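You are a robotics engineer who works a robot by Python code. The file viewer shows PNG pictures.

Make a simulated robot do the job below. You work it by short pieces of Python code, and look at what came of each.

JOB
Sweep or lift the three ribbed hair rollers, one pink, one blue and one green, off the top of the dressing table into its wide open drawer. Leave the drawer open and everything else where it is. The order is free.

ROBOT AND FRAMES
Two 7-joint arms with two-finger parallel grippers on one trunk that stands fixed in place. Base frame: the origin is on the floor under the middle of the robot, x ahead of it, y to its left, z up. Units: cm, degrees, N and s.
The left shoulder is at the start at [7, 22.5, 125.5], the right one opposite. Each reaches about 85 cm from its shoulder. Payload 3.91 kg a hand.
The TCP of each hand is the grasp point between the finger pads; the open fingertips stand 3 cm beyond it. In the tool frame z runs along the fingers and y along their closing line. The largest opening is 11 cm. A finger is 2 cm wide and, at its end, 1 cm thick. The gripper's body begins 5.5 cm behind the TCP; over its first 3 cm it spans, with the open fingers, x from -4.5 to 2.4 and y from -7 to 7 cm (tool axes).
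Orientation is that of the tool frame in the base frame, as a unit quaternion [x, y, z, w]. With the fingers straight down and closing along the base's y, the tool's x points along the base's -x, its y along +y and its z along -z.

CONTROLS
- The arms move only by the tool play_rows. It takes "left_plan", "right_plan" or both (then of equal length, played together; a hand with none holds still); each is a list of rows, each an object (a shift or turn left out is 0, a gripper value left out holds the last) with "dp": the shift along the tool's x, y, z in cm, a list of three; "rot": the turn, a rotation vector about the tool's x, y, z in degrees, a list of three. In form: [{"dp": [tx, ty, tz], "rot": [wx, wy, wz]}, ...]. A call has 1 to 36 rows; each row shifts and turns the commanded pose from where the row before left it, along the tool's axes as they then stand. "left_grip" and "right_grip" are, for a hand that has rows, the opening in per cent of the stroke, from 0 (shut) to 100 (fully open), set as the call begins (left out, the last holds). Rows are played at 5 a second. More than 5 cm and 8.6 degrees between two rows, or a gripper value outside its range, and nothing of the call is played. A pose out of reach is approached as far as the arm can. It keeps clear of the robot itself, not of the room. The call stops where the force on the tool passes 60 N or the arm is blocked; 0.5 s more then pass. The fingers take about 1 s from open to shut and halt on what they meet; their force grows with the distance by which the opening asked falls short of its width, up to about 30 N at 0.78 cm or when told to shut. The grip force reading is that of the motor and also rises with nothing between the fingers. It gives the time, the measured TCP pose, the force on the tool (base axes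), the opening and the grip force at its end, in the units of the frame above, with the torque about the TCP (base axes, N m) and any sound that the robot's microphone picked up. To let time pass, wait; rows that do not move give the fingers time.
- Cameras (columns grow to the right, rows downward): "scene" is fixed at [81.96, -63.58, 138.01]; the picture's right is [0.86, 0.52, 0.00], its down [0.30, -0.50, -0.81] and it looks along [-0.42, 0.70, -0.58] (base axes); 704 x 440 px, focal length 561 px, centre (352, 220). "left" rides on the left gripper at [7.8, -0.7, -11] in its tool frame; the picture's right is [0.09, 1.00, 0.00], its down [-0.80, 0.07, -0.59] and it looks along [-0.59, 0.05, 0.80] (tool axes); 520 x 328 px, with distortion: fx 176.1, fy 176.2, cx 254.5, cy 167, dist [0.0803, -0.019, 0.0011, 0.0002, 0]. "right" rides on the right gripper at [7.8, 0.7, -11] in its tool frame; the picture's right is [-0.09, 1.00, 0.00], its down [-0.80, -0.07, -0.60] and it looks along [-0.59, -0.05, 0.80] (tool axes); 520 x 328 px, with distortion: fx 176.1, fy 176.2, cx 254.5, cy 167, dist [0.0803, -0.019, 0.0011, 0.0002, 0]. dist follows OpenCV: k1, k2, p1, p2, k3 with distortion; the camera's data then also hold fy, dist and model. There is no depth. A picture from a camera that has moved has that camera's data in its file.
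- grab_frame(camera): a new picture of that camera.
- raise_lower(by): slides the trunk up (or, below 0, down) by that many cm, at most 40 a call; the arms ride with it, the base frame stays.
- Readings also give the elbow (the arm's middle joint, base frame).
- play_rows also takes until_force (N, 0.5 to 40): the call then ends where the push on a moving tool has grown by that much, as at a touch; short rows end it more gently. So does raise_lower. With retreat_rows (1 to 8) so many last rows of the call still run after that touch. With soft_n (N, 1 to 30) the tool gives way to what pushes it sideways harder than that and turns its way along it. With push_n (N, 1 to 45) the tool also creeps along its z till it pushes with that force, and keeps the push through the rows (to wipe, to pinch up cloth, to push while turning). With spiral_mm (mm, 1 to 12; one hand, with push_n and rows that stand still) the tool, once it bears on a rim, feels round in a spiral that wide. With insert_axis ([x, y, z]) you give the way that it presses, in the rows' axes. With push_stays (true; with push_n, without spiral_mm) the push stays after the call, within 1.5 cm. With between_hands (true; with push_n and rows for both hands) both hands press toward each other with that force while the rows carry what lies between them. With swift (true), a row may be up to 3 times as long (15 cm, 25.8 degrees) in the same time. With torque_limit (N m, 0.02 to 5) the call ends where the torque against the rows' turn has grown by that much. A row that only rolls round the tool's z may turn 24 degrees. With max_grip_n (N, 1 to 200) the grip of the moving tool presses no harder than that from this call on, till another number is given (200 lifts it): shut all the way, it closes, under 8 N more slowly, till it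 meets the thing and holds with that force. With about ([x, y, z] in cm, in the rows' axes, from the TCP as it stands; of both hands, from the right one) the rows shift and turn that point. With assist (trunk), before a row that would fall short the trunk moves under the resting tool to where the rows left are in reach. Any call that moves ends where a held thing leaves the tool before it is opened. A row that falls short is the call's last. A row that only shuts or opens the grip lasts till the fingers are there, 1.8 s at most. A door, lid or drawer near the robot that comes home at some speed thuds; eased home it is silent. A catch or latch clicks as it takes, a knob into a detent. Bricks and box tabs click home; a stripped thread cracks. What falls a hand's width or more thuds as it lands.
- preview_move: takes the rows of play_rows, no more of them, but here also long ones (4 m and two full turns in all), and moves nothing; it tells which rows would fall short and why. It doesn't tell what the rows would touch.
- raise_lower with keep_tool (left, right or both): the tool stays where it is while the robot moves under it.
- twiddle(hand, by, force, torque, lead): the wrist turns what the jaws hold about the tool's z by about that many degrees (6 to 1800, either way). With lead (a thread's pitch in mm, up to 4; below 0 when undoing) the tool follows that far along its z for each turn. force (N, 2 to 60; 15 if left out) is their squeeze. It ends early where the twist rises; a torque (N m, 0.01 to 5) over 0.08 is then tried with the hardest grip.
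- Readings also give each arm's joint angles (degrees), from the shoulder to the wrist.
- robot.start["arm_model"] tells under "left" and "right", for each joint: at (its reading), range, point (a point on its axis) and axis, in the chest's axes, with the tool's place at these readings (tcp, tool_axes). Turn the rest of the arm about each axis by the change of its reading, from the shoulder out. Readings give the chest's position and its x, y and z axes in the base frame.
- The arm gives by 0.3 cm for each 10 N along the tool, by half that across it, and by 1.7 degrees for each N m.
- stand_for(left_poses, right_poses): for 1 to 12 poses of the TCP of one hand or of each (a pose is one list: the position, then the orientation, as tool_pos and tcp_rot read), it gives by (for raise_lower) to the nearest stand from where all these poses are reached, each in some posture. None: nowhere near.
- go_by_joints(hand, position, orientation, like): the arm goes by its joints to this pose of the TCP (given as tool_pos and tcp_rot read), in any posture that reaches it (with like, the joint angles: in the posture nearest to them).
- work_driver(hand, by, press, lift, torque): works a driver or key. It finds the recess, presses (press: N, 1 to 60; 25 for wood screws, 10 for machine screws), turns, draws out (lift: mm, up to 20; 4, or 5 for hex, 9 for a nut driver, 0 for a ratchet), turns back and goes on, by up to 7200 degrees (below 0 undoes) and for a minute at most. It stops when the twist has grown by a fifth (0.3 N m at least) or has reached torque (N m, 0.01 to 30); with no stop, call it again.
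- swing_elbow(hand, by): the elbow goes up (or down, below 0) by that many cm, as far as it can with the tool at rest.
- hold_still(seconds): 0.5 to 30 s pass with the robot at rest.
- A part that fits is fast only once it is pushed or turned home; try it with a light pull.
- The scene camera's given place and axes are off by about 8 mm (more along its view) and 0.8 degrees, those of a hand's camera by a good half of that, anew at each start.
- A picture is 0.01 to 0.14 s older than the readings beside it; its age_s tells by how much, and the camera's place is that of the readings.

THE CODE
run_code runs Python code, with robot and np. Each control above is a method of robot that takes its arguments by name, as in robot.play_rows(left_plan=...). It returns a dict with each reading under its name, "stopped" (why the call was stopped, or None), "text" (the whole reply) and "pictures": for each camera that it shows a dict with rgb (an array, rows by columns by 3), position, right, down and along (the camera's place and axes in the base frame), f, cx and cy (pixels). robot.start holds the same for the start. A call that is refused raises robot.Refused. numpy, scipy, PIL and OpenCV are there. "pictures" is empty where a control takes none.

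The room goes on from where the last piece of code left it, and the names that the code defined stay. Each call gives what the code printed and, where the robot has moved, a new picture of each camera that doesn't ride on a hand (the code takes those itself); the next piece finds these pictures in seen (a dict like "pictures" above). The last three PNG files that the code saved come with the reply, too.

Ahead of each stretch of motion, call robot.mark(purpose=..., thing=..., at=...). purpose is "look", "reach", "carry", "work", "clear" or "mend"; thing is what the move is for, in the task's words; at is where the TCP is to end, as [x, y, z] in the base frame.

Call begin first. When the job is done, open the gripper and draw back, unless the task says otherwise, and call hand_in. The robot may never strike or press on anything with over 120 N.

Request:
begin()

```text
The code runs in /workdir/runs/start0.
time_s: 0.0
left_tool_pos: [47.86, 13.86, 110.66]
left_tcp_rot: [0.0, 1.0, 0.0, 0.0]
left_force: [0.1, -0.8, 0.1]
left_moment: [0.03, 0.0, 0.01]
left_finger_gap: 11.0
left_grip_force: 0.0
left_joint angles: [121.4, 32.6, -109.0, 101.2, -83.7, 25.2, 155.6]
left_elbow: [29.49, 37.08, 138.47]
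right_tool_pos: [43.11, -25.23, 101.96]
right_tcp_rot: [0.0, 1.0, -0.001, -0.001]
right_force: [-0.5, -0.3, -0.2]
right_moment: [-0.01, 0.0, 0.01]
right_finger_gap: 11.01
right_grip_force: 0.3
right_joint angles: [-41.0, 135.9, 33.5, 118.5, -58.7, 20.6, 153.2]
right_elbow: [22.97, -42.62, 141.62]
trunk travel left (down, up): [-75.0, 19.0]
chest position: [0.52, -0.03, 125.49]
chest axes: [[1.0, -0.0002, -0.0041], [0.0002, 1.0, 0.0005], [0.0041, -0.0005, 1.0]]
at 0 s; pictures: scene
```

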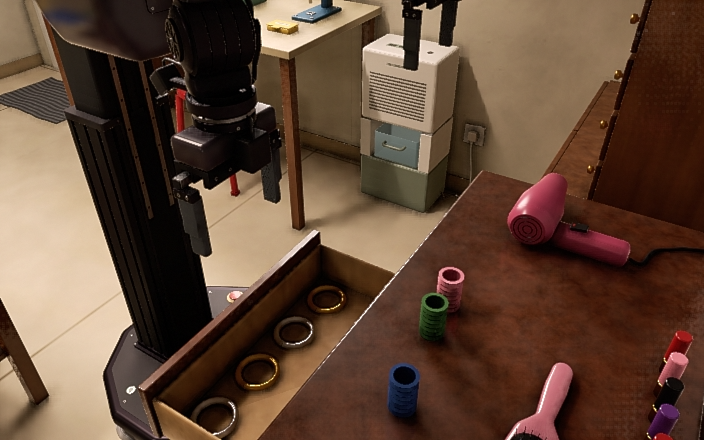

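```python
from PIL import Image
import cv2, json
print(robot.start.keys())
P={}
for c in ['scene','left','right']:
    r=robot.grab_frame(camera=c)
    p=r['pictures'][c]; P[c]=p
    print(c,{k:v for k,v in p.items() if k!='rgb'})
    im=Image.fromarray(p['rgb']); im.resize((im.width*2,im.height*2),Image.LANCZOS).save(f'{c}0.png')
print(robot.start['arm_model'])
```

```text
dict_keys(['stopped', 'text', 'time_s', 'left_tool_pos', 'left_tcp_rot', 'left_force', 'left_moment', 'left_finger_gap', 'left_grip_force', 'left_joint angles', 'left_elbow', 'right_tool_pos', 'right_tcp_rot', 'right_force', 'right_moment', 'right_finger_gap', 'right_grip_force', 'right_joint angles', 'right_elbow', 'trunk travel left (down, up)', 'chest position', 'chest axes', 'pictures', 'arm_model'])
scene {'position': array([ 81.96, -63.58, 138.01]), 'right': array([0.8561, 0.5168, 0.    ]), 'down': array([ 0.3011, -0.4988, -0.8128]), 'along': array([-0.42  ,  0.6958, -0.5826]), 'f': 560.8, 'cx': 352.0, 'cy': 220.0, 'age_s': 0.03}
left {'position': array([ 39.98,  13.22, 121.8 ]), 'right': array([-8.93e-02,  9.96e-01,  8.00e-04]), 'down': array([0.8005, 0.0713, 0.5951]), 'along': array([ 0.5926,  0.0538, -0.8037]), 'f': 176.1, 'cx': 254.5, 'cy': 167.0, 'fy': 176.2, 'dist': array([ 0.0803, -0.019 ,  0.0011,  0.0002,  0.    ]), 'model': 'radial', 'age_s': 0.047}
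right {'position': array([ 35.28, -24.63, 112.84]), 'right': array([8.790e-02, 9.961e-01, 8.000e-04]), 'down': array([ 0.8025, -0.0713,  0.5924]), 'along': array([ 0.5902, -0.0514, -0.8057]), 'f': 176.1, 'cx': 254.5, 'cy': 167.0, 'fy': 176.2, 'dist': array([ 0.0803, -0.019 ,  0.0011,  0.0002,  0.    ]), 'model': 'radial', 'age_s': 0.026}
{'left': {'at': [121.4, 32.64, -108.99, 101.23, -83.75, 25.17, 155.58], 'range': [[-66.0, 170.0], [-23.0, 147.0], [-147.0, 147.0], [2.0, 144.0], [-84.0, 84.0], [-115.0, 115.0], [-172.0, 172.0]], 'point': [[6.49, 15.56, 0.04], [6.49, 22.56, 0.04], [12.94, 27.42, 4.01], [29.21, 37.16, 13.26], [43.78, 12.65, 11.42], [46.73, 13.97, 4.65], [46.77, 13.97, -0.85]], 'axis': [[0.0, -1.0, 0.0005], [-0.5245, 0.0004, 0.8514], [-0.7169, -0.5396, -0.4414], [0.3465, 0.2735, -0.8973], [-0.821, -0.3742, -0.4312], [-0.4132, 0.9106, -0.0034], [-0.0073, 0.0004, 1.0]], 'slides': [False, False, False, False, False, False, False], 'tcp': [46.87, 13.96, -14.35], 'tool_axes': [[-1.0, 0.0002, -0.0073], [0.0002, 1.0, -0.0004], [0.0073, -0.0004, -1.0]]}, 'right': {'at': [-40.96, 135.91, 33.5, 118.51, -58.72, 20.58, 153.23], 'range': [[-66.0, 170.0], [-23.0, 147.0], [-147.0, 147.0], [2.0, 144.0], [-84.0, 84.0], [-115.0, 115.0], [-172.0, 172.0]], 'point': [[6.49, -15.44, 0.05], [6.49, -22.44, 0.06], [10.71, -28.7, 4.96], [22.31, -42.51, 15.89], [39.71, -23.97, 2.86], [42.11, -25.16, -4.15], [42.15, -25.17, -9.65]], 'axis': [[0.0, -1.0, 0.0005], [-0.7578, 0.0003, 0.6524], [0.4686, -0.6955, 0.5447], [-0.0397, 0.5994, 0.7995], [0.833, -0.422, 0.3578], [0.451, 0.8925, 0.0027], [0.0072, -0.0006, -1.0]], 'slides': [False, False, False, False, False, False, False], 'tcp': [42.25, -25.17, -23.15], 'tool_axes': [[-1.0, 0.0006, -0.0072], [0.0006, 1.0, -0.0006], [0.0072, -0.0006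, -1.0]]}}
at 0 s; pictures: scene0.png, left0.png, right0.png
```

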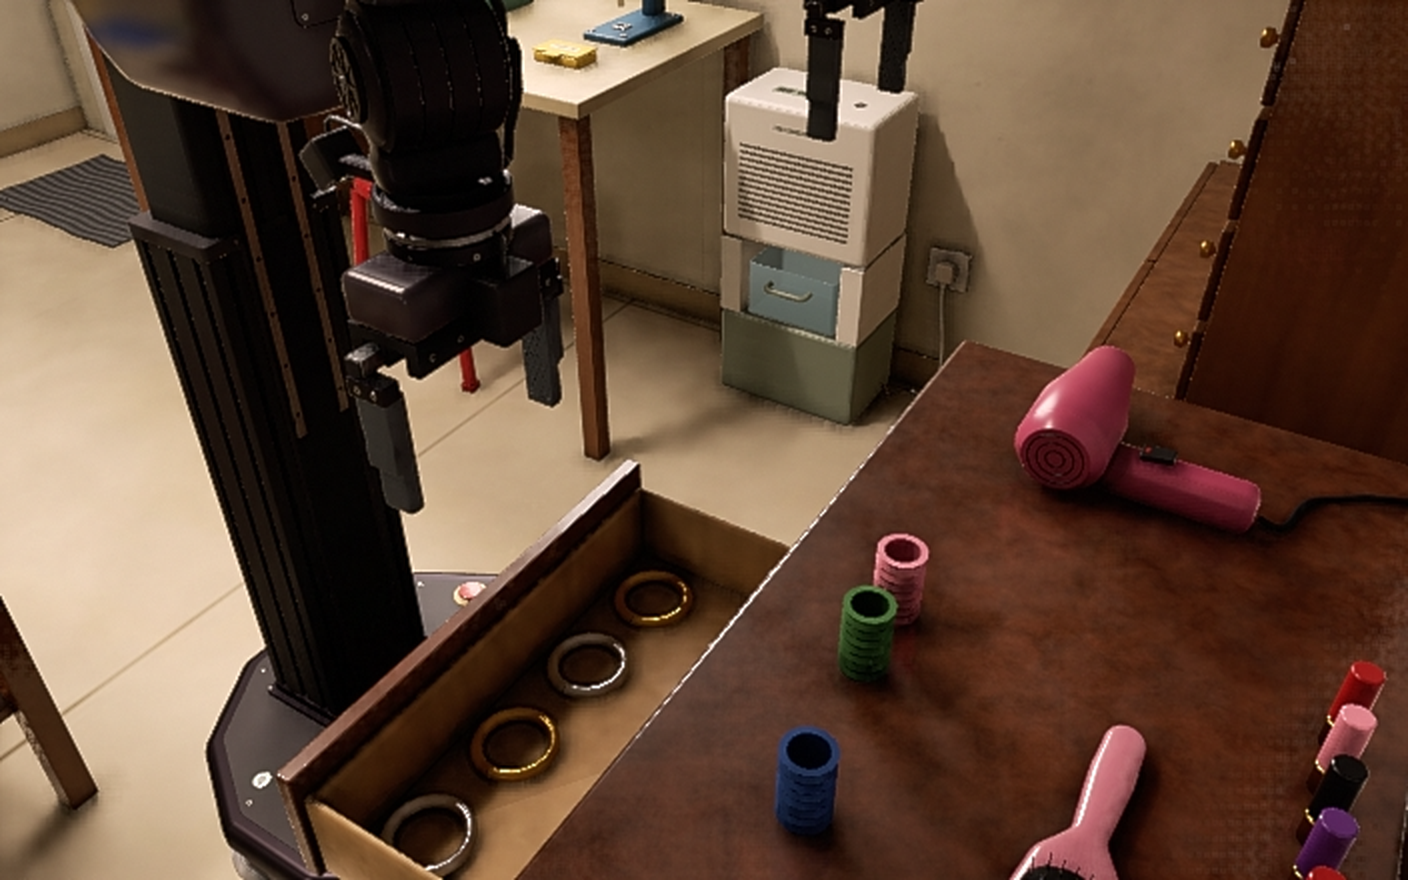

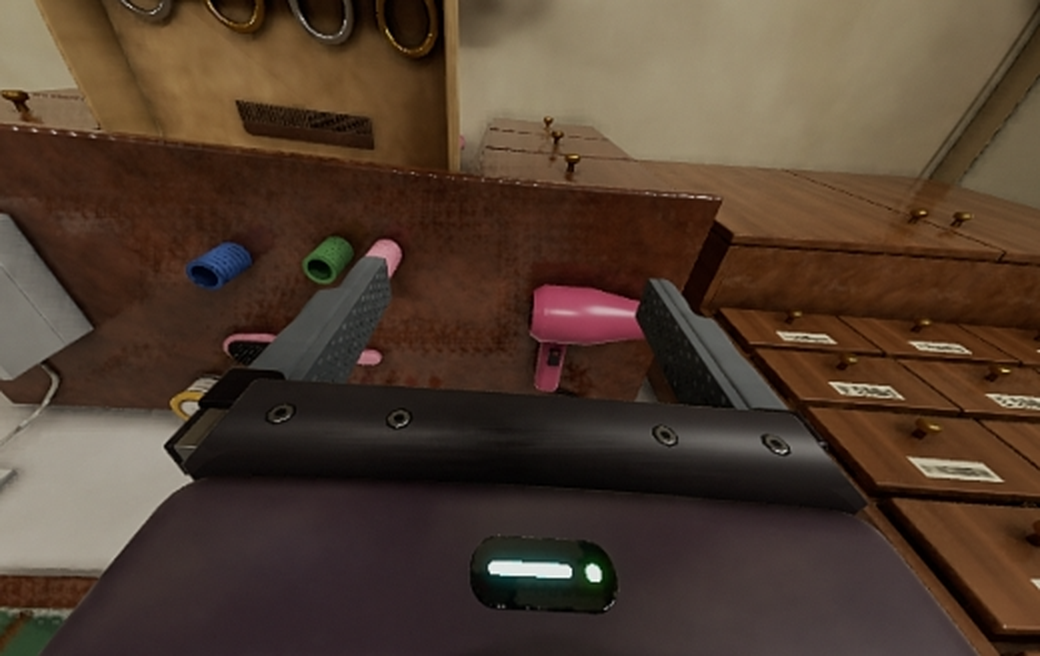

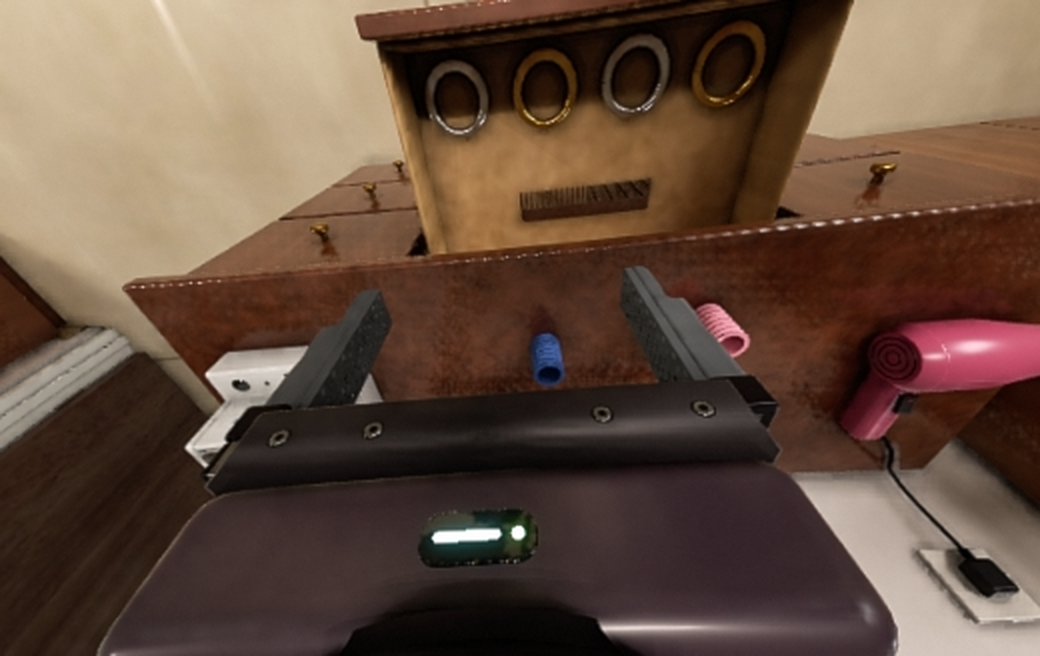

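```python
from PIL import ImageDraw
def crop(p,box,s,name,step=10):
    im=Image.fromarray(p['rgb']).crop(box)
    im=im.resize((im.width*s,im.height*s),Image.BICUBIC)
    d=ImageDraw.Draw(im)
    for x in range((box[0]//step+1)*step,box[2],step):
        X=(x-box[0]+.5)*s; d.line([(X,0),(X,8)],fill='yellow'); d.text((X+2,8),str(x),fill='yellow')
    for y in range((box[1]//step+1)*step,box[3],step):
        Y=(y-box[1]+.5)*s; d.line([(0,Y),(8,Y)],fill='yellow'); d.text((10,Y-5),str(y),fill='yellow')
    im.save(name)
crop(P['scene'],(370,255,490,430),6,'a.png')
crop(P['left'],(80,100,220,160),8,'b.png')
crop(P['right'],(240,130,390,210),8,'c.png')
```

```text
at 0 s; pictures: a.png, b.png, c.png
```

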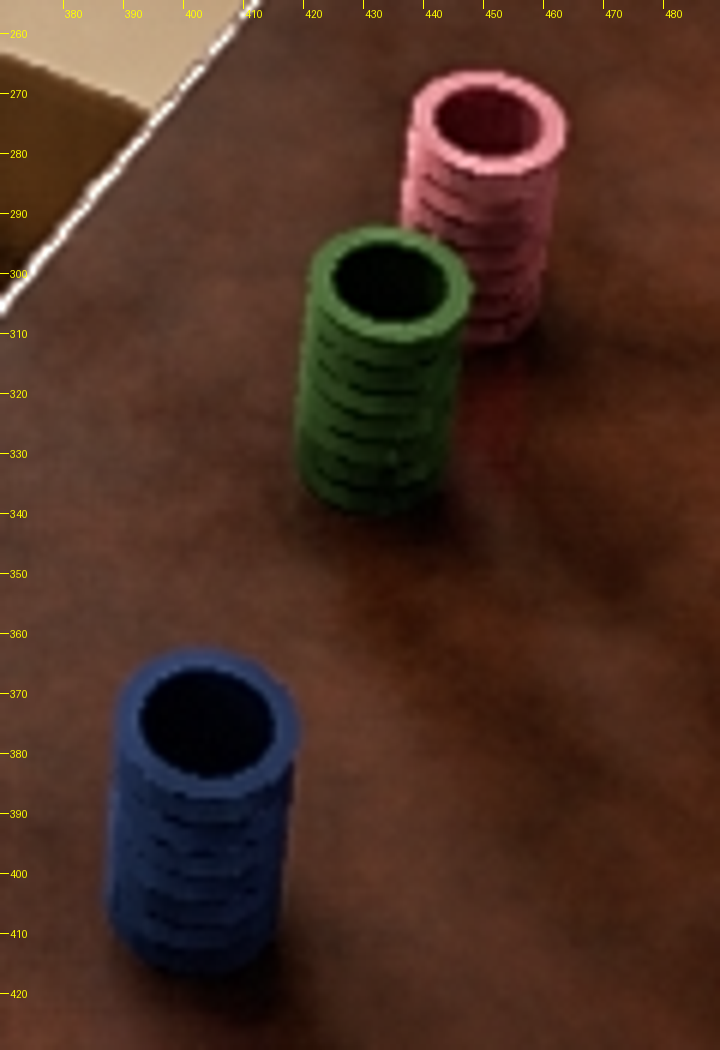

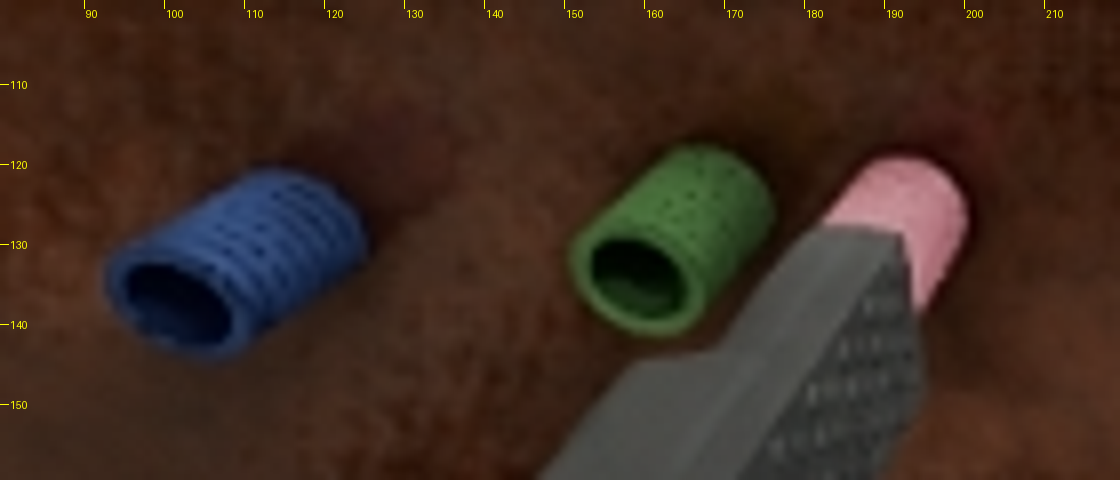

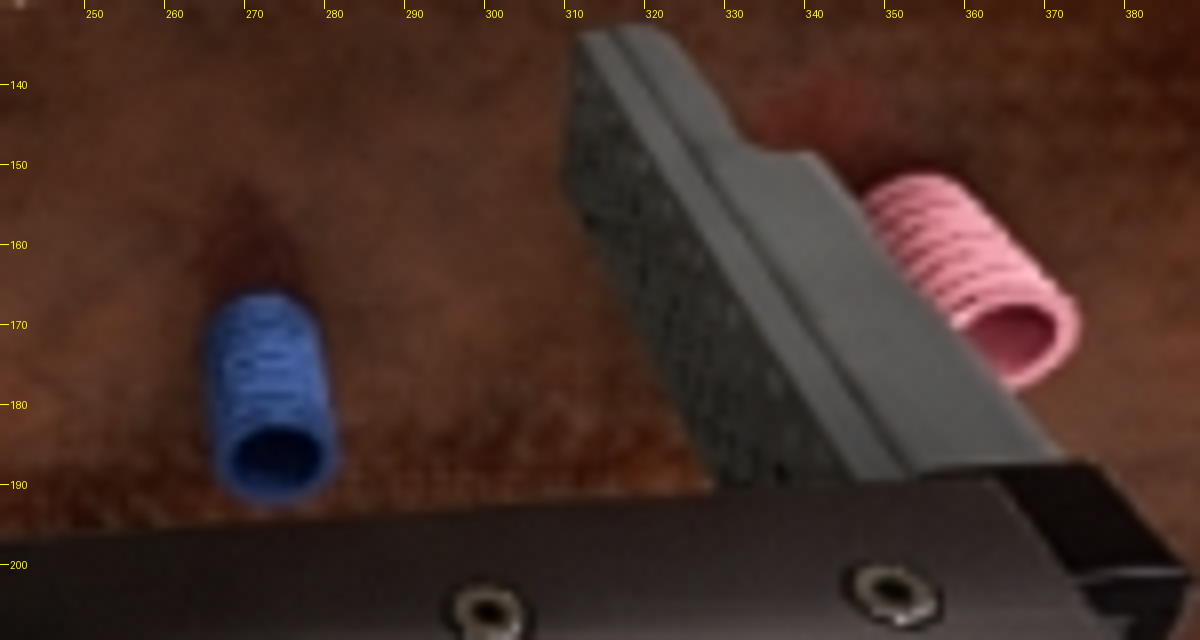

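```python
def ray(p,u,v):
    if 'dist' in p:
        K=np.array([[p['f'],0,p['cx']],[0,p['fy'],p['cy']],[0,0,1.]])
        x,y=cv2.undistortPointsIter(np.array([[[u,v]]],float),K,np.array(p['dist']),None,None,(cv2.TERM_CRITERIA_COUNT|cv2.TERM_CRITERIA_EPS,100,1e-9))[0,0]
    else:
        x,y=(u-p['cx'])/p['f'],(v-p['cy'])/p['f']
    d=x*np.array(p['right'])+y*np.array(p['down'])+np.array(p['along'])
    return np.array(p['position'],float),d/np.linalg.norm(d)
def proj(p,X):
    d=np.array(X,float)-p['position']
    c=np.array([d@p['right'],d@p['down'],d@p['along']])
    x,y=c[0]/c[2],c[1]/c[2]
    if 'dist' in p:
        k1,k2,p1,p2,k3=p['dist']; r2=x*x+y*y; k=1+k1*r2+k2*r2*r2
        x,y=x*k+2*p1*x*y+p2*(r2+2*x*x), y*k+p1*(r2+2*y*y)+2*p2*x*y
    return np.array([p['f']*x+p['cx'],p.get('fy',p['f'])*y+p['cy']])
def tri(*obs):
    A=np.zeros((3,3));b=np.zeros(3);R=[]
    for p,u,v in obs:
        o,d=ray(p,u,v);M=np.eye(3)-np.outer(d,d);A+=M;b+=M@o;R.append((o,M))
    X=np.linalg.solve(A,b)
    return X.round(2),[round(float(np.linalg.norm(M@(X-o))),2) for o,M in R]
def onz(p,u,v,z):
    o,d=ray(p,u,v);return (o+d*(z-o[2])/d[2]).round(2)
S,L,R_=P['scene'],P['left'],P['right']
print('blue',tri((S,404,375),(L,101.7,137.2),(R_,274,186.3)))
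print('blue LR',tri((L,101.7,137.2),(R_,274,186.3)))
print('green',tri((S,434.5,301.5),(L,159,134.3)))
print('pink',tri((S,450.7,274.7),(R_,365.5,171.8)))
print('table corner L',tri((S,482,170.5),(L,360.5,99)))
# bangles
print('b1',tri((S,327,299.5),(L,203,9),(R_,365,31.5)))
print('b2',tri((S,294,332),(R_,318,37)))
print('b3',tri((S,257,372),(R_,273,43.5)))
print('b4',tri((S,215,418),(R_,228.5,48.5)))
print('comb', tri((L,119,52),(R_,260,97)),tri((L,186,60),(R_,325,90)))
print('front corner',tri((S,139,387),(R_,178,8)))
crop(S,(120,215,410,440),4,'a.png',20)
crop(L,(0,0,260,110),5,'b.png',20)
crop(R_,(160,0,440,140),5,'c.png',20)
```

```text
blue (array([ 64.05, -21.95,  81.82]), [0.44, 0.33, 0.55])
blue LR (array([ 64.5 , -22.4 ,  81.04]), [0.22, 0.22])
green (array([61.77, -7.91, 82.05]), [0.26, 0.26])
pink (array([61.7 , -2.16, 82.09]), [0.65, 0.65])
table corner L (array([51.31, 41.04, 75.45]), [0.51, 0.51])
b1 (array([37.37,  0.24, 62.98]), [0.72, 0.43, 0.9])
b2 (array([ 37.6 , -10.65,  64.67]), [0.52, 0.52])
b3 (array([ 37.59, -20.5 ,  64.54]), [0.25, 0.25])
b4 (array([ 37.59, -30.46,  64.47]), [0.21, 0.21])
comb (array([ 48.8 , -24.19,  60.79]), [0.39, 0.39]) (array([48.76, -6.27, 60.28]), [0.51, 0.51])
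front corner (array([ 31.34, -36.43,  74.27]), [0.04, 0.04])
at 0 s; pictures: a.png, b.png, c.png
```

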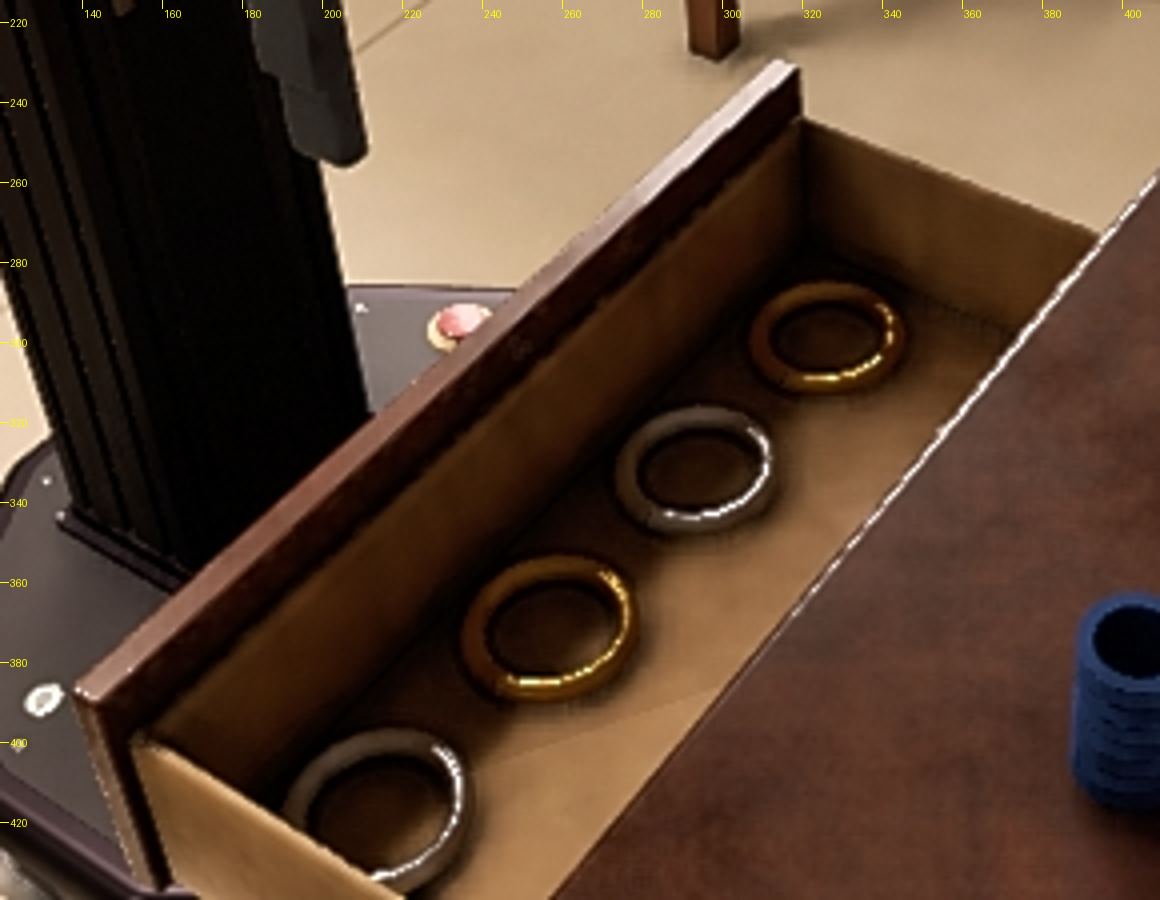

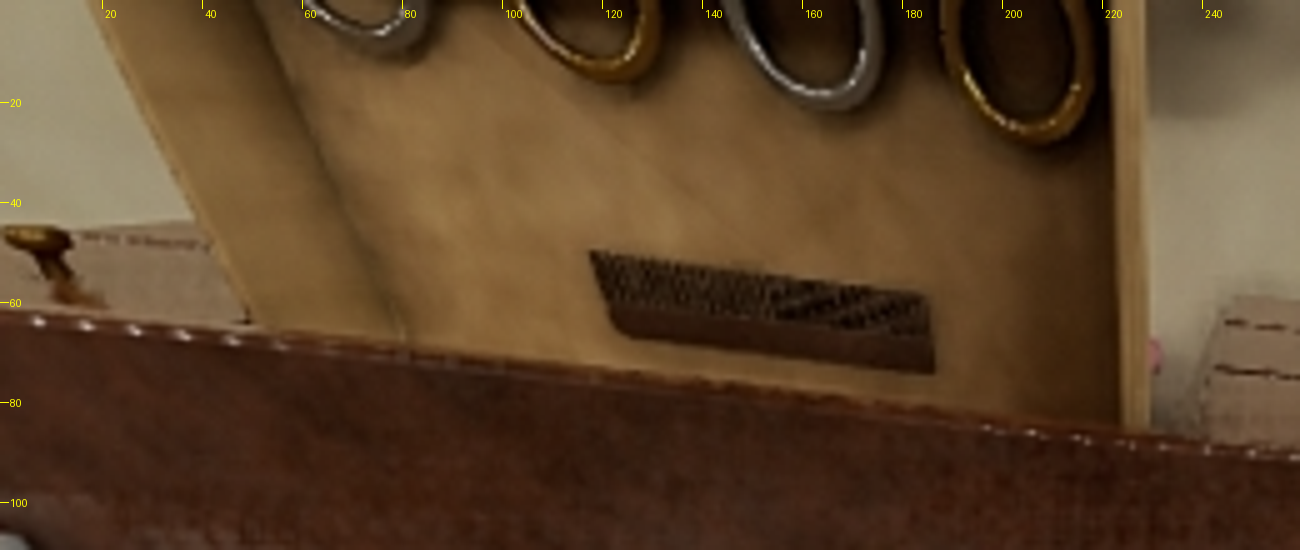

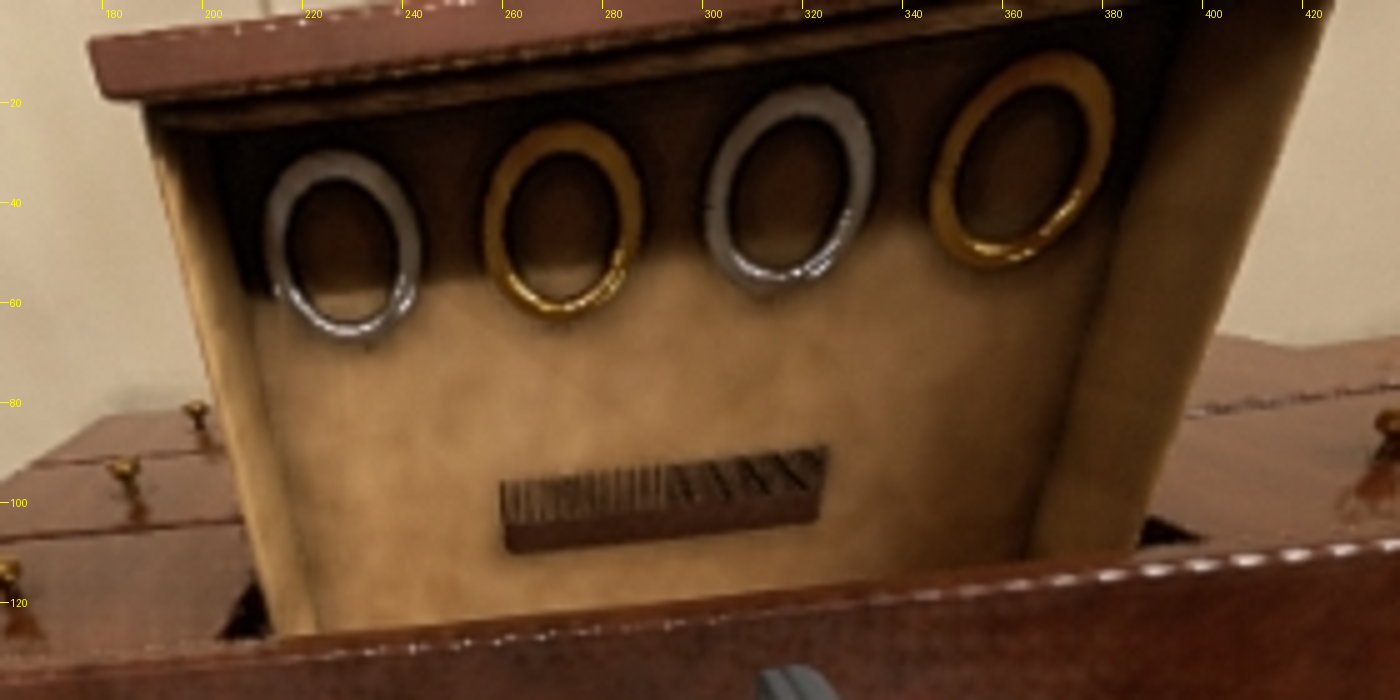

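```python
from scipy.optimize import least_squares
from scipy.spatial.transform import Rotation as Rot
def adj(p,e):
    q=dict(p); Rm=Rot.from_rotvec(np.radians(e[3:])).as_matrix()
    q['position']=np.array(p['position'])+e[:3]
    for k in('right','down','along'): q[k]=Rm@np.array(p[k])
    return q
obs={
'blue':[('S',404,375),('L',101.7,137.2),('R',274,186.3)],
'green':[('S',434.5,301.5),('L',159,134.3)],
'pink':[('S',450.7,274.7),('R',365.5,171.8)],
'corner':[('S',482,170.5),('L',360.5,99)],
'b1':[('S',326.5,298.7),('R',364,31.5)],
'b2':[('S',293,331.5),('R',317.5,37.5)],
'b3':[('S',256.7,371.5),('R',272.3,43.5)],
'b4':[('S',214.5,417.5),('R',228,48.3)],
'c1':[('L',117.5,49.7),('R',259.3,95.7)],
'c2':[('L',185.3,58.5),('R',325,88.7)],
'c3':[('L',186.5,74),('R',322.5,103.5)],
'fc':[('S',138,387),('R',177,7.3)],
'knobL':[('L',286,80),('R',441,85)],
'knobR':[('L',7,47.5),('R',160,114.5)],
}
cams={'S':S,'L':L,'R':R_}
names=list(obs)
X0=np.array([tri(*[(cams[c],u,v) for c,u,v in obs[n]])[0] for n in names])
for n in names: print(n,tri(*[(cams[c],u,v) for c,u,v in obs[n]]))
crop(S,(160,150,300,270),8,'a.png',10)
crop(S,(385,0,475,80),10,'b.png',10)
im=Image.fromarray(S['rgb']).resize((1408,880),Image.BICUBIC);d=ImageDraw.Draw(im)
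for tcp in ([43.11,-25.23,101.96],[47.86,13.86,110.66]):
    for sy in(-1,1):
        for dx in(-1,1):
            for w in(5.5,6.5):
                u,v=proj(S,np.array(tcp)+[dx,sy*w,-3]);print(round(u,1),round(v,1),end=' | ')
                d.ellipse([2*u-1,2*v-1,2*u+3,2*v+3],fill='red')
        print()
im.save('c.png')
```

```text
blue (array([ 64.05, -21.95,  81.82]), [0.44, 0.33, 0.55])
green (array([61.77, -7.91, 82.05]), [0.26, 0.26])
pink (array([61.7 , -2.16, 82.09]), [0.65, 0.65])
corner (array([51.31, 41.04, 75.45]), [0.51, 0.51])
b1 (array([37.85, -0.95, 64.57]), [0.77, 0.77])
b2 (array([ 37.63, -10.89,  65.05]), [0.48, 0.48])
b3 (array([ 37.59, -20.63,  64.78]), [0.3, 0.3])
b4 (array([ 37.56, -30.52,  64.64]), [0.23, 0.23])
c1 (array([ 48.34, -24.34,  60.89]), [0.45, 0.45])
c2 (array([48.39, -6.37, 60.41]), [0.51, 0.51])
c3 (array([52.25, -6.55, 60.72]), [0.45, 0.45])
fc (array([ 31.26, -36.53,  74.34]), [0.04, 0.04])
knobL (array([51.3 , 24.29, 59.09]), [0.48, 0.48])
knobR (array([ 51.21, -53.74,  60.72]), [0.61, 0.61])
197.8 250.2 | 191.4 255.1 | 211.3 256.1 | 205.0 261.1 | 
260.2 202.9 | 265.2 199.1 | 273.0 207.6 | 277.9 203.7 | 
400.5 71.9 | 397.3 74.0 | 412.7 74.5 | 409.7 76.7 | 
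431.7 50.3 | 434.3 48.5 | 443.2 52.5 | 445.7 50.7 |
at 0 s; pictures: a.png, b.png, c.png
```

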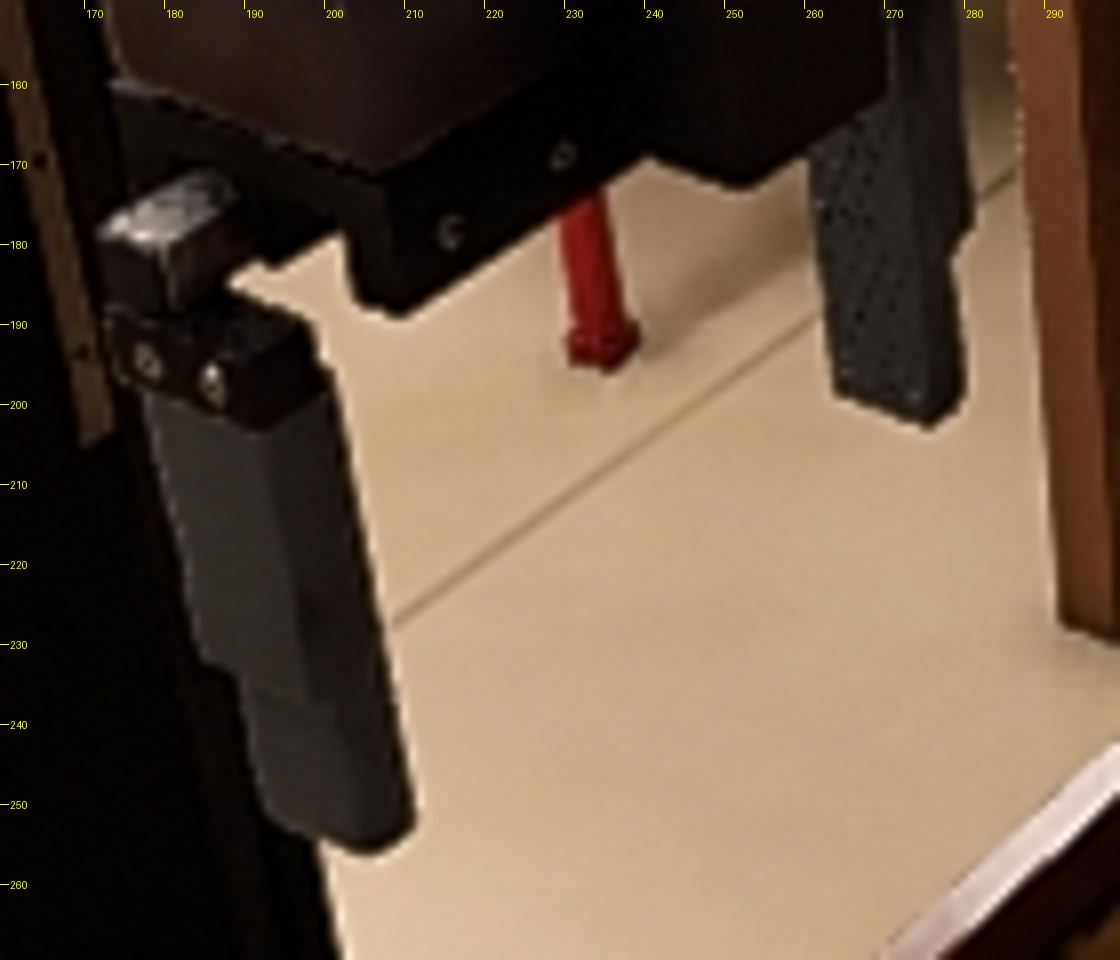

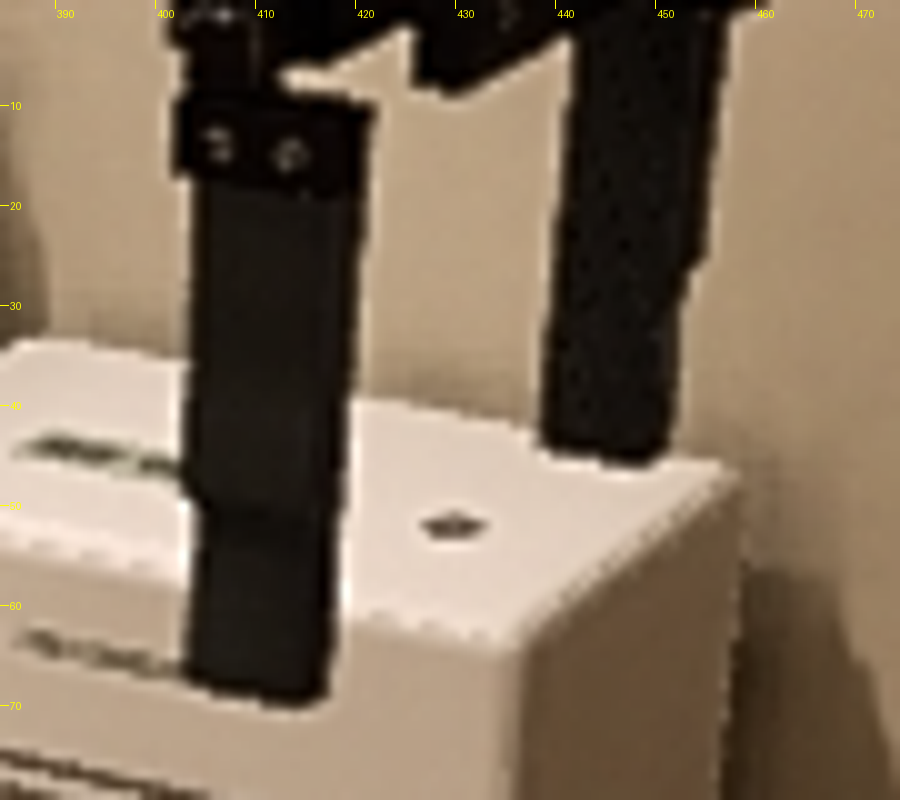

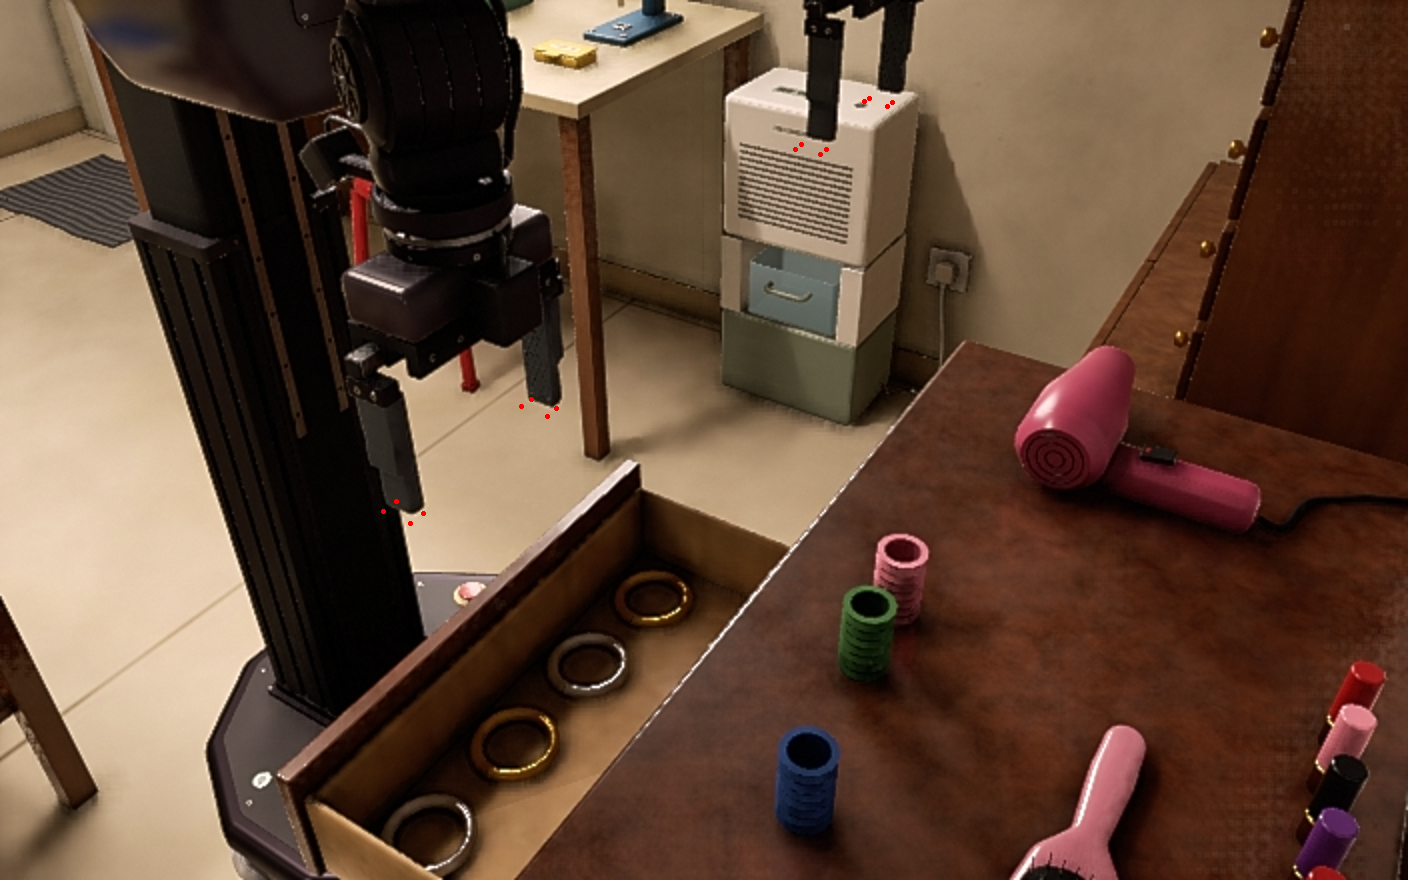

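```python
crop(R_,(165,125,345,180),7,'a.png',10)
crop(L,(170,118,350,175),7,'b.png',10)
for nm,p,tcp in (('R',R_,[43.11,-25.23,101.96]),('L',L,[47.86,13.86,110.66])):
    for sy in(-1,1):
        for dx in(-1,1):
            print(nm,sy,dx,proj(p,np.array(tcp)+[dx,sy*5.5,-3]).round(1),proj(p,np.array(tcp)+[dx,sy*6.5,-3]).round(1))
```

```text
R -1 -1 [191.6 140.6] [180.2 141.4]
R -1 1 [198.1 159.6] [187.5 160.3]
R 1 -1 [319.7 130.2] [332.2 129. ]
R 1 1 [316.7 150.6] [328.2 149.7]
L -1 -1 [190.3 128.8] [178.  127.7]
L -1 1 [193.2 149.1] [181.9 148.2]
L 1 -1 [316.5 139.1] [327.7 139.9]
L 1 1 [310.1 157.9] [320.5 158.7]
at 0 s; pictures: a.png, b.png
```

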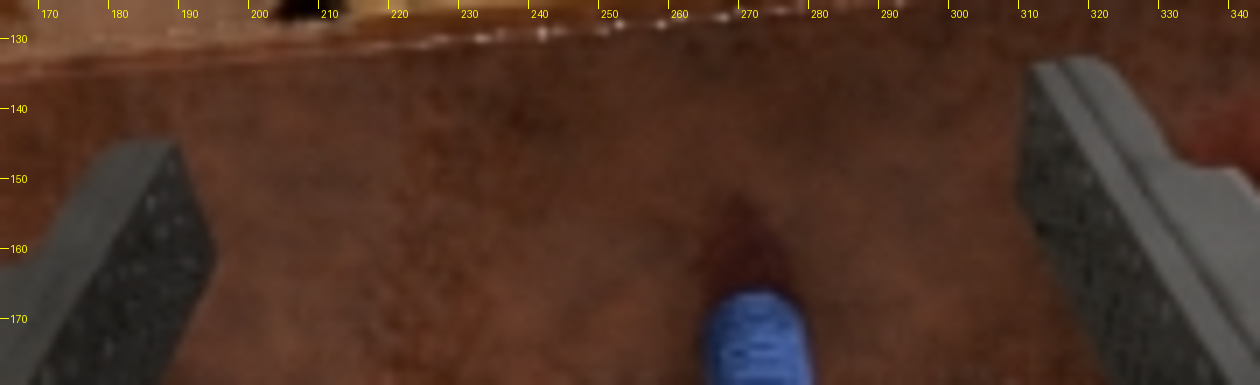

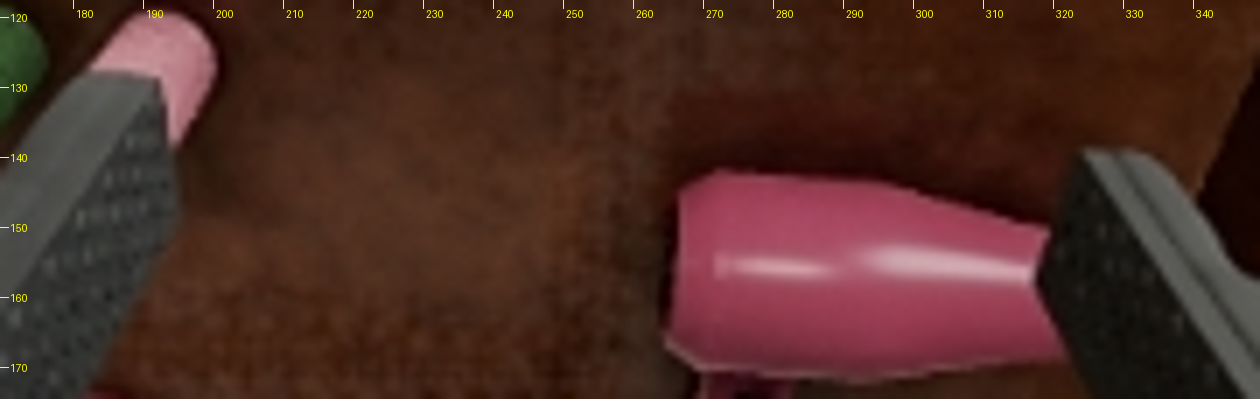

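```python
TR=np.array([43.11,-25.23,101.96]);TL=np.array([47.86,13.86,110.66])
w=0.9
anch=[('S',TR+[w,-6.4,-3],205.5,256.5),('S',TR+[-w,-6.4,-3],193,251.5),('S',TR+[-w,5.5,-3],264,198.7),('S',TR+[w,5.5,-3],275.7,203.3),
('S',TL+[-w,-6.4,-3],403.3,67.7),('S',TL+[w,-6.4,-3],415.3,70.3),('S',TL+[-w,5.5,-3],438.5,44.3),('S',TL+[w,5.5,-3],449.5,46.2),
('R',TR+[-w,-5.5,-3],189.7,144.5),('R',TR+[w,-5.5,-3],195.5,161.5),('R',TR+[-w,5.5,-3],311.7,133.5),('R',TR+[w,5.5,-3],309.5,152),
('L',TL+[-w,-5.5,-3],192.2,128.7),('L',TL+[w,-5.5,-3],195.3,147.5),('L',TL+[-w,5.5,-3],324.3,139),('L',TL+[w,5.5,-3],317.3,156.5)]
# table edge pixels
edge={'S':[(482,170.5),(411,255.5),(370,305.5),(318,367),(258,438)],'R':[(70,144),(242,129.5),(268,126.8),(380.5,113.3),(437,108.5)],'L':[(7,63.7),(45.5,67.7),(205.5,86),(251.5,90.3),(360.5,99)]}
def res(x):
    C={c:adj(cams[c],x[6*i:6*i+6]) for i,c in enumerate('SLR')}
    X=x[21:].reshape(-1,3); ex,ek,ez=x[18:21]; r=[]
    r+=list(x[0:3]/0.7)+list(x[3:6]/0.6)
    for i in(1,2): r+=list(x[6*i:6*i+3]/0.35)+list(x[6*i+3:6*i+6]/0.4)
    for n,Xn in zip(names,X):
        for c,u,v in obs[n]: r+=list((proj(C[c],Xn)-[u,v])/(0.7 if 'knob' not in n else 1.5))
    for c,Xn,u,v in anch: r+=list((proj(C[c],Xn)-[u,v])/1.2)
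    D=dict(zip(names,X))
    r+=[(D['blue'][2]-D[k][2])/.05 for k in('green','pink')]
    r+=[(D['b1'][2]-D[k][2])/.05 for k in('b2','b3','b4')]
    r+=[(D['c1'][2]-D[k][2])/.1 for k in('c2','c3')]
    r+=[(D['c1'][2]-D['b1'][2]+0.2)/.4,(D['corner'][2]-ez)/.1]
    for c in edge:
        for u,v in edge[c]:
            o,d=ray(C[c],u,v); e=np.array([ek,1,0]); n=np.cross(d,e); n/=np.linalg.norm(n)
            r.append(n@(np.array([ex,0,ez])-o)/0.25)
    return np.array(r)
x0=np.r_[np.zeros(18),52,0,76,X0.ravel()]
sol=least_squares(res,x0,loss='soft_l1');x=sol.x
print(sol.cost,x[:18].reshape(3,6).round(2),x[18:21].round(3))
D=dict(zip(names,x[21:].reshape(-1,3).round(2)));print(*D.items(),sep='\n')
print(res(x).round(1))
C={c:adj(cams[c],x[6*i:6*i+6]) for i,c in enumerate('SLR')}
```

```text
11.651092439076042 [[-0.57  0.84 -0.73 -0.25 -0.29  0.51]
 [ 0.39 -0.21 -0.5  -0.51  0.01 -0.27]
 [-0.39  0.35  0.45  0.59  0.25 -0.25]] [ 5.1171e+01 -3.0000e-03  7.5753e+01]
('blue', array([ 63.77, -21.88,  82.05]))
('green', array([61.59, -8.43, 82.06]))
('pink', array([61.23, -1.96, 82.05]))
('corner', array([51.15, 39.37, 75.74]))
('b1', array([37.1 ,  0.22, 63.11]))
('b2', array([36.82, -9.78, 63.12]))
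('b3', array([ 36.88, -19.91,  63.11]))
('b4', array([ 36.91, -30.04,  63.11]))
('c1', array([ 47.81, -23.63,  62.85]))
('c2', array([47.88, -6.21, 62.84]))
('c3', array([51.63, -6.38, 62.85]))
('fc', array([ 30.48, -36.29,  72.88]))
('knobL', array([50.61, 22.9 , 62.35]))
('knobR', array([ 50.45, -52.17,  62.62]))
[-0.8  1.2 -1.  -0.4 -0.5  0.9  1.1 -0.6 -1.4 -1.3  0.  -0.7 -1.1  1.
  1.3  1.5  0.6 -0.6 -0.1 -0.1 -0.3 -0.   0.4  0.5 -0.1  0.3  0.4 -0.2
  0.1 -0.1 -0.2 -0.1  0.  -0.3 -0.2  0.  -0.3 -0.   0.2  0.3  0.7  0.5
 -0.1 -0.8  0.3 -0.1 -0.4 -0.2 -0.5 -0.2  0.3  0.5  0.  -0.1  0.   0.1
 -0.4  0.2  0.3 -0.1  0.2  0.1 -0.2 -0.1  0.1  0.  -0.1 -0.  -0.   0.1
  0.  -0.1 -0.   0.2  0.  -0.2  0.2 -0.1  0.3 -0.6 -0.7 -0.1 -0.7 -0.3
  0.5  0.3 -0.1  0.2  0.1  0.2 -0.3  0.3 -0.1  0.2 -0.1 -0.3  0.1  0.4
  0.3 -0.4  0.5 -0.2  0.1 -0.  -0.5  0.1 -0.   0.3 -0.2  0.  -0.2  0.
  0.1  0.1 -0.1 -0.2 -0.1 -0.5  0.  -0.1  0.4  0.9 -0.7 -0.3 -0.1  1.3
  0.2 -0.  -0.1 -0.1  0.1 -0.3]
at 0 s; pictures: none, as the robot has not moved
```

```python
Sc=C['S']
for n,wpx in(('blue',30.3),('green',27.2),('pink',25.6)):
    dep=(D[n]-Sc['position'])@Sc['along'];print(n,'dia',wpx*dep/Sc['f'])
    for z in (75.5,76,76.5):
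        pts=np.array([proj(Sc,[D[n][0]+1.85*np.cos(a),D[n][1]+1.85*np.sin(a),z]) for a in np.linspace(0,6.28,60)]);print(z,pts[:,1].max().round(1),end='; ')
    print()
print('bangle back edges',[onz(C['R'],u,v,63.1) for u,v in((230,67.5),(271,63.3),(314,58.5),(359,53.5))])
print('floor corners',[onz(C['R'],u,v,62.6) for u,v in((222,123),(210,60),(365,110),(383,45))])
print('side top',tri((C['S'],320.5,243.5),(C['S'],320.5,243.6)) if 0 else '',tri((C['S'],152,398),(C['R'],188,21)))
def Q(yaw): return (Rot.from_euler('z',yaw,degrees=True)*Rot.from_quat([0,1,0,0])).as_quat().tolist()
poses=[[63.8,-21.9,82]+Q(0),[63.8,-21.9,91]+Q(0),[61.6,-8.4,82]+Q(40),[61.6,-8.4,91]+Q(40),[61.2,-2,82]+Q(0),[61.2,-2,91]+Q(0),[44.2,-27,68]+Q(0),[44.2,-18,68]+Q(0),[44.2,-9,68]+Q(0),[44.2,-27,90]+Q(0),[44.2,-9,90]+Q(0)]
print(robot.stand_for(right_poses=poses))
print(robot.preview_move(right_plan=[{'dp':[-20.7,3.3,10]},{'dp':[0,0,10]},{'dp':[0,0,-8]},{'dp':[19.6,-5,0]},{'dp':[0,0,22]},{'dp':[0,0,-22]},{'dp':[-17,25,0]},{'dp':[0,0,8]}])['text'])
```

```text
blue dia 3.678773519243545
75.5 420.6; 76 418.2; 76.5 415.8; 
green dia 3.796653181142731
75.5 343.8; 76 341.4; 76.5 339.1; 
pink dia 3.784186341817028
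75.5 315.1; 76 312.8; 76.5 310.4; 
bangle back edges [array([ 40.61, -30.31,  63.1 ]), array([ 40.67, -20.25,  63.1 ]), array([ 40.8 , -10.02,  63.1 ]), array([41.03,  0.23, 63.1 ])]
floor corners [array([ 54.49, -35.3 ,  62.6 ]), array([ 38.75, -34.89,  62.6 ]), array([54.93,  5.75, 62.6 ]), array([40.09,  5.4 , 62.6 ])]
side top  (array([ 32.05, -35.65,  70.83]), [0.08, 0.08])
{'stopped': None, 'text': 'by: -20.0', 'by': -20.0, 'pictures': {}}
right hand would fall short: row 1, 2, 3, 4, 5, 6, 7, 8 (row 1: joint 1, 2 at its end (1 is at the shoulder); short by 10.7 cm and 0.0 degrees; another posture of the arm reaches the last pose; with assist the robot looks for a place from which the rows are in reach)
at 0 s; pictures: scene
```

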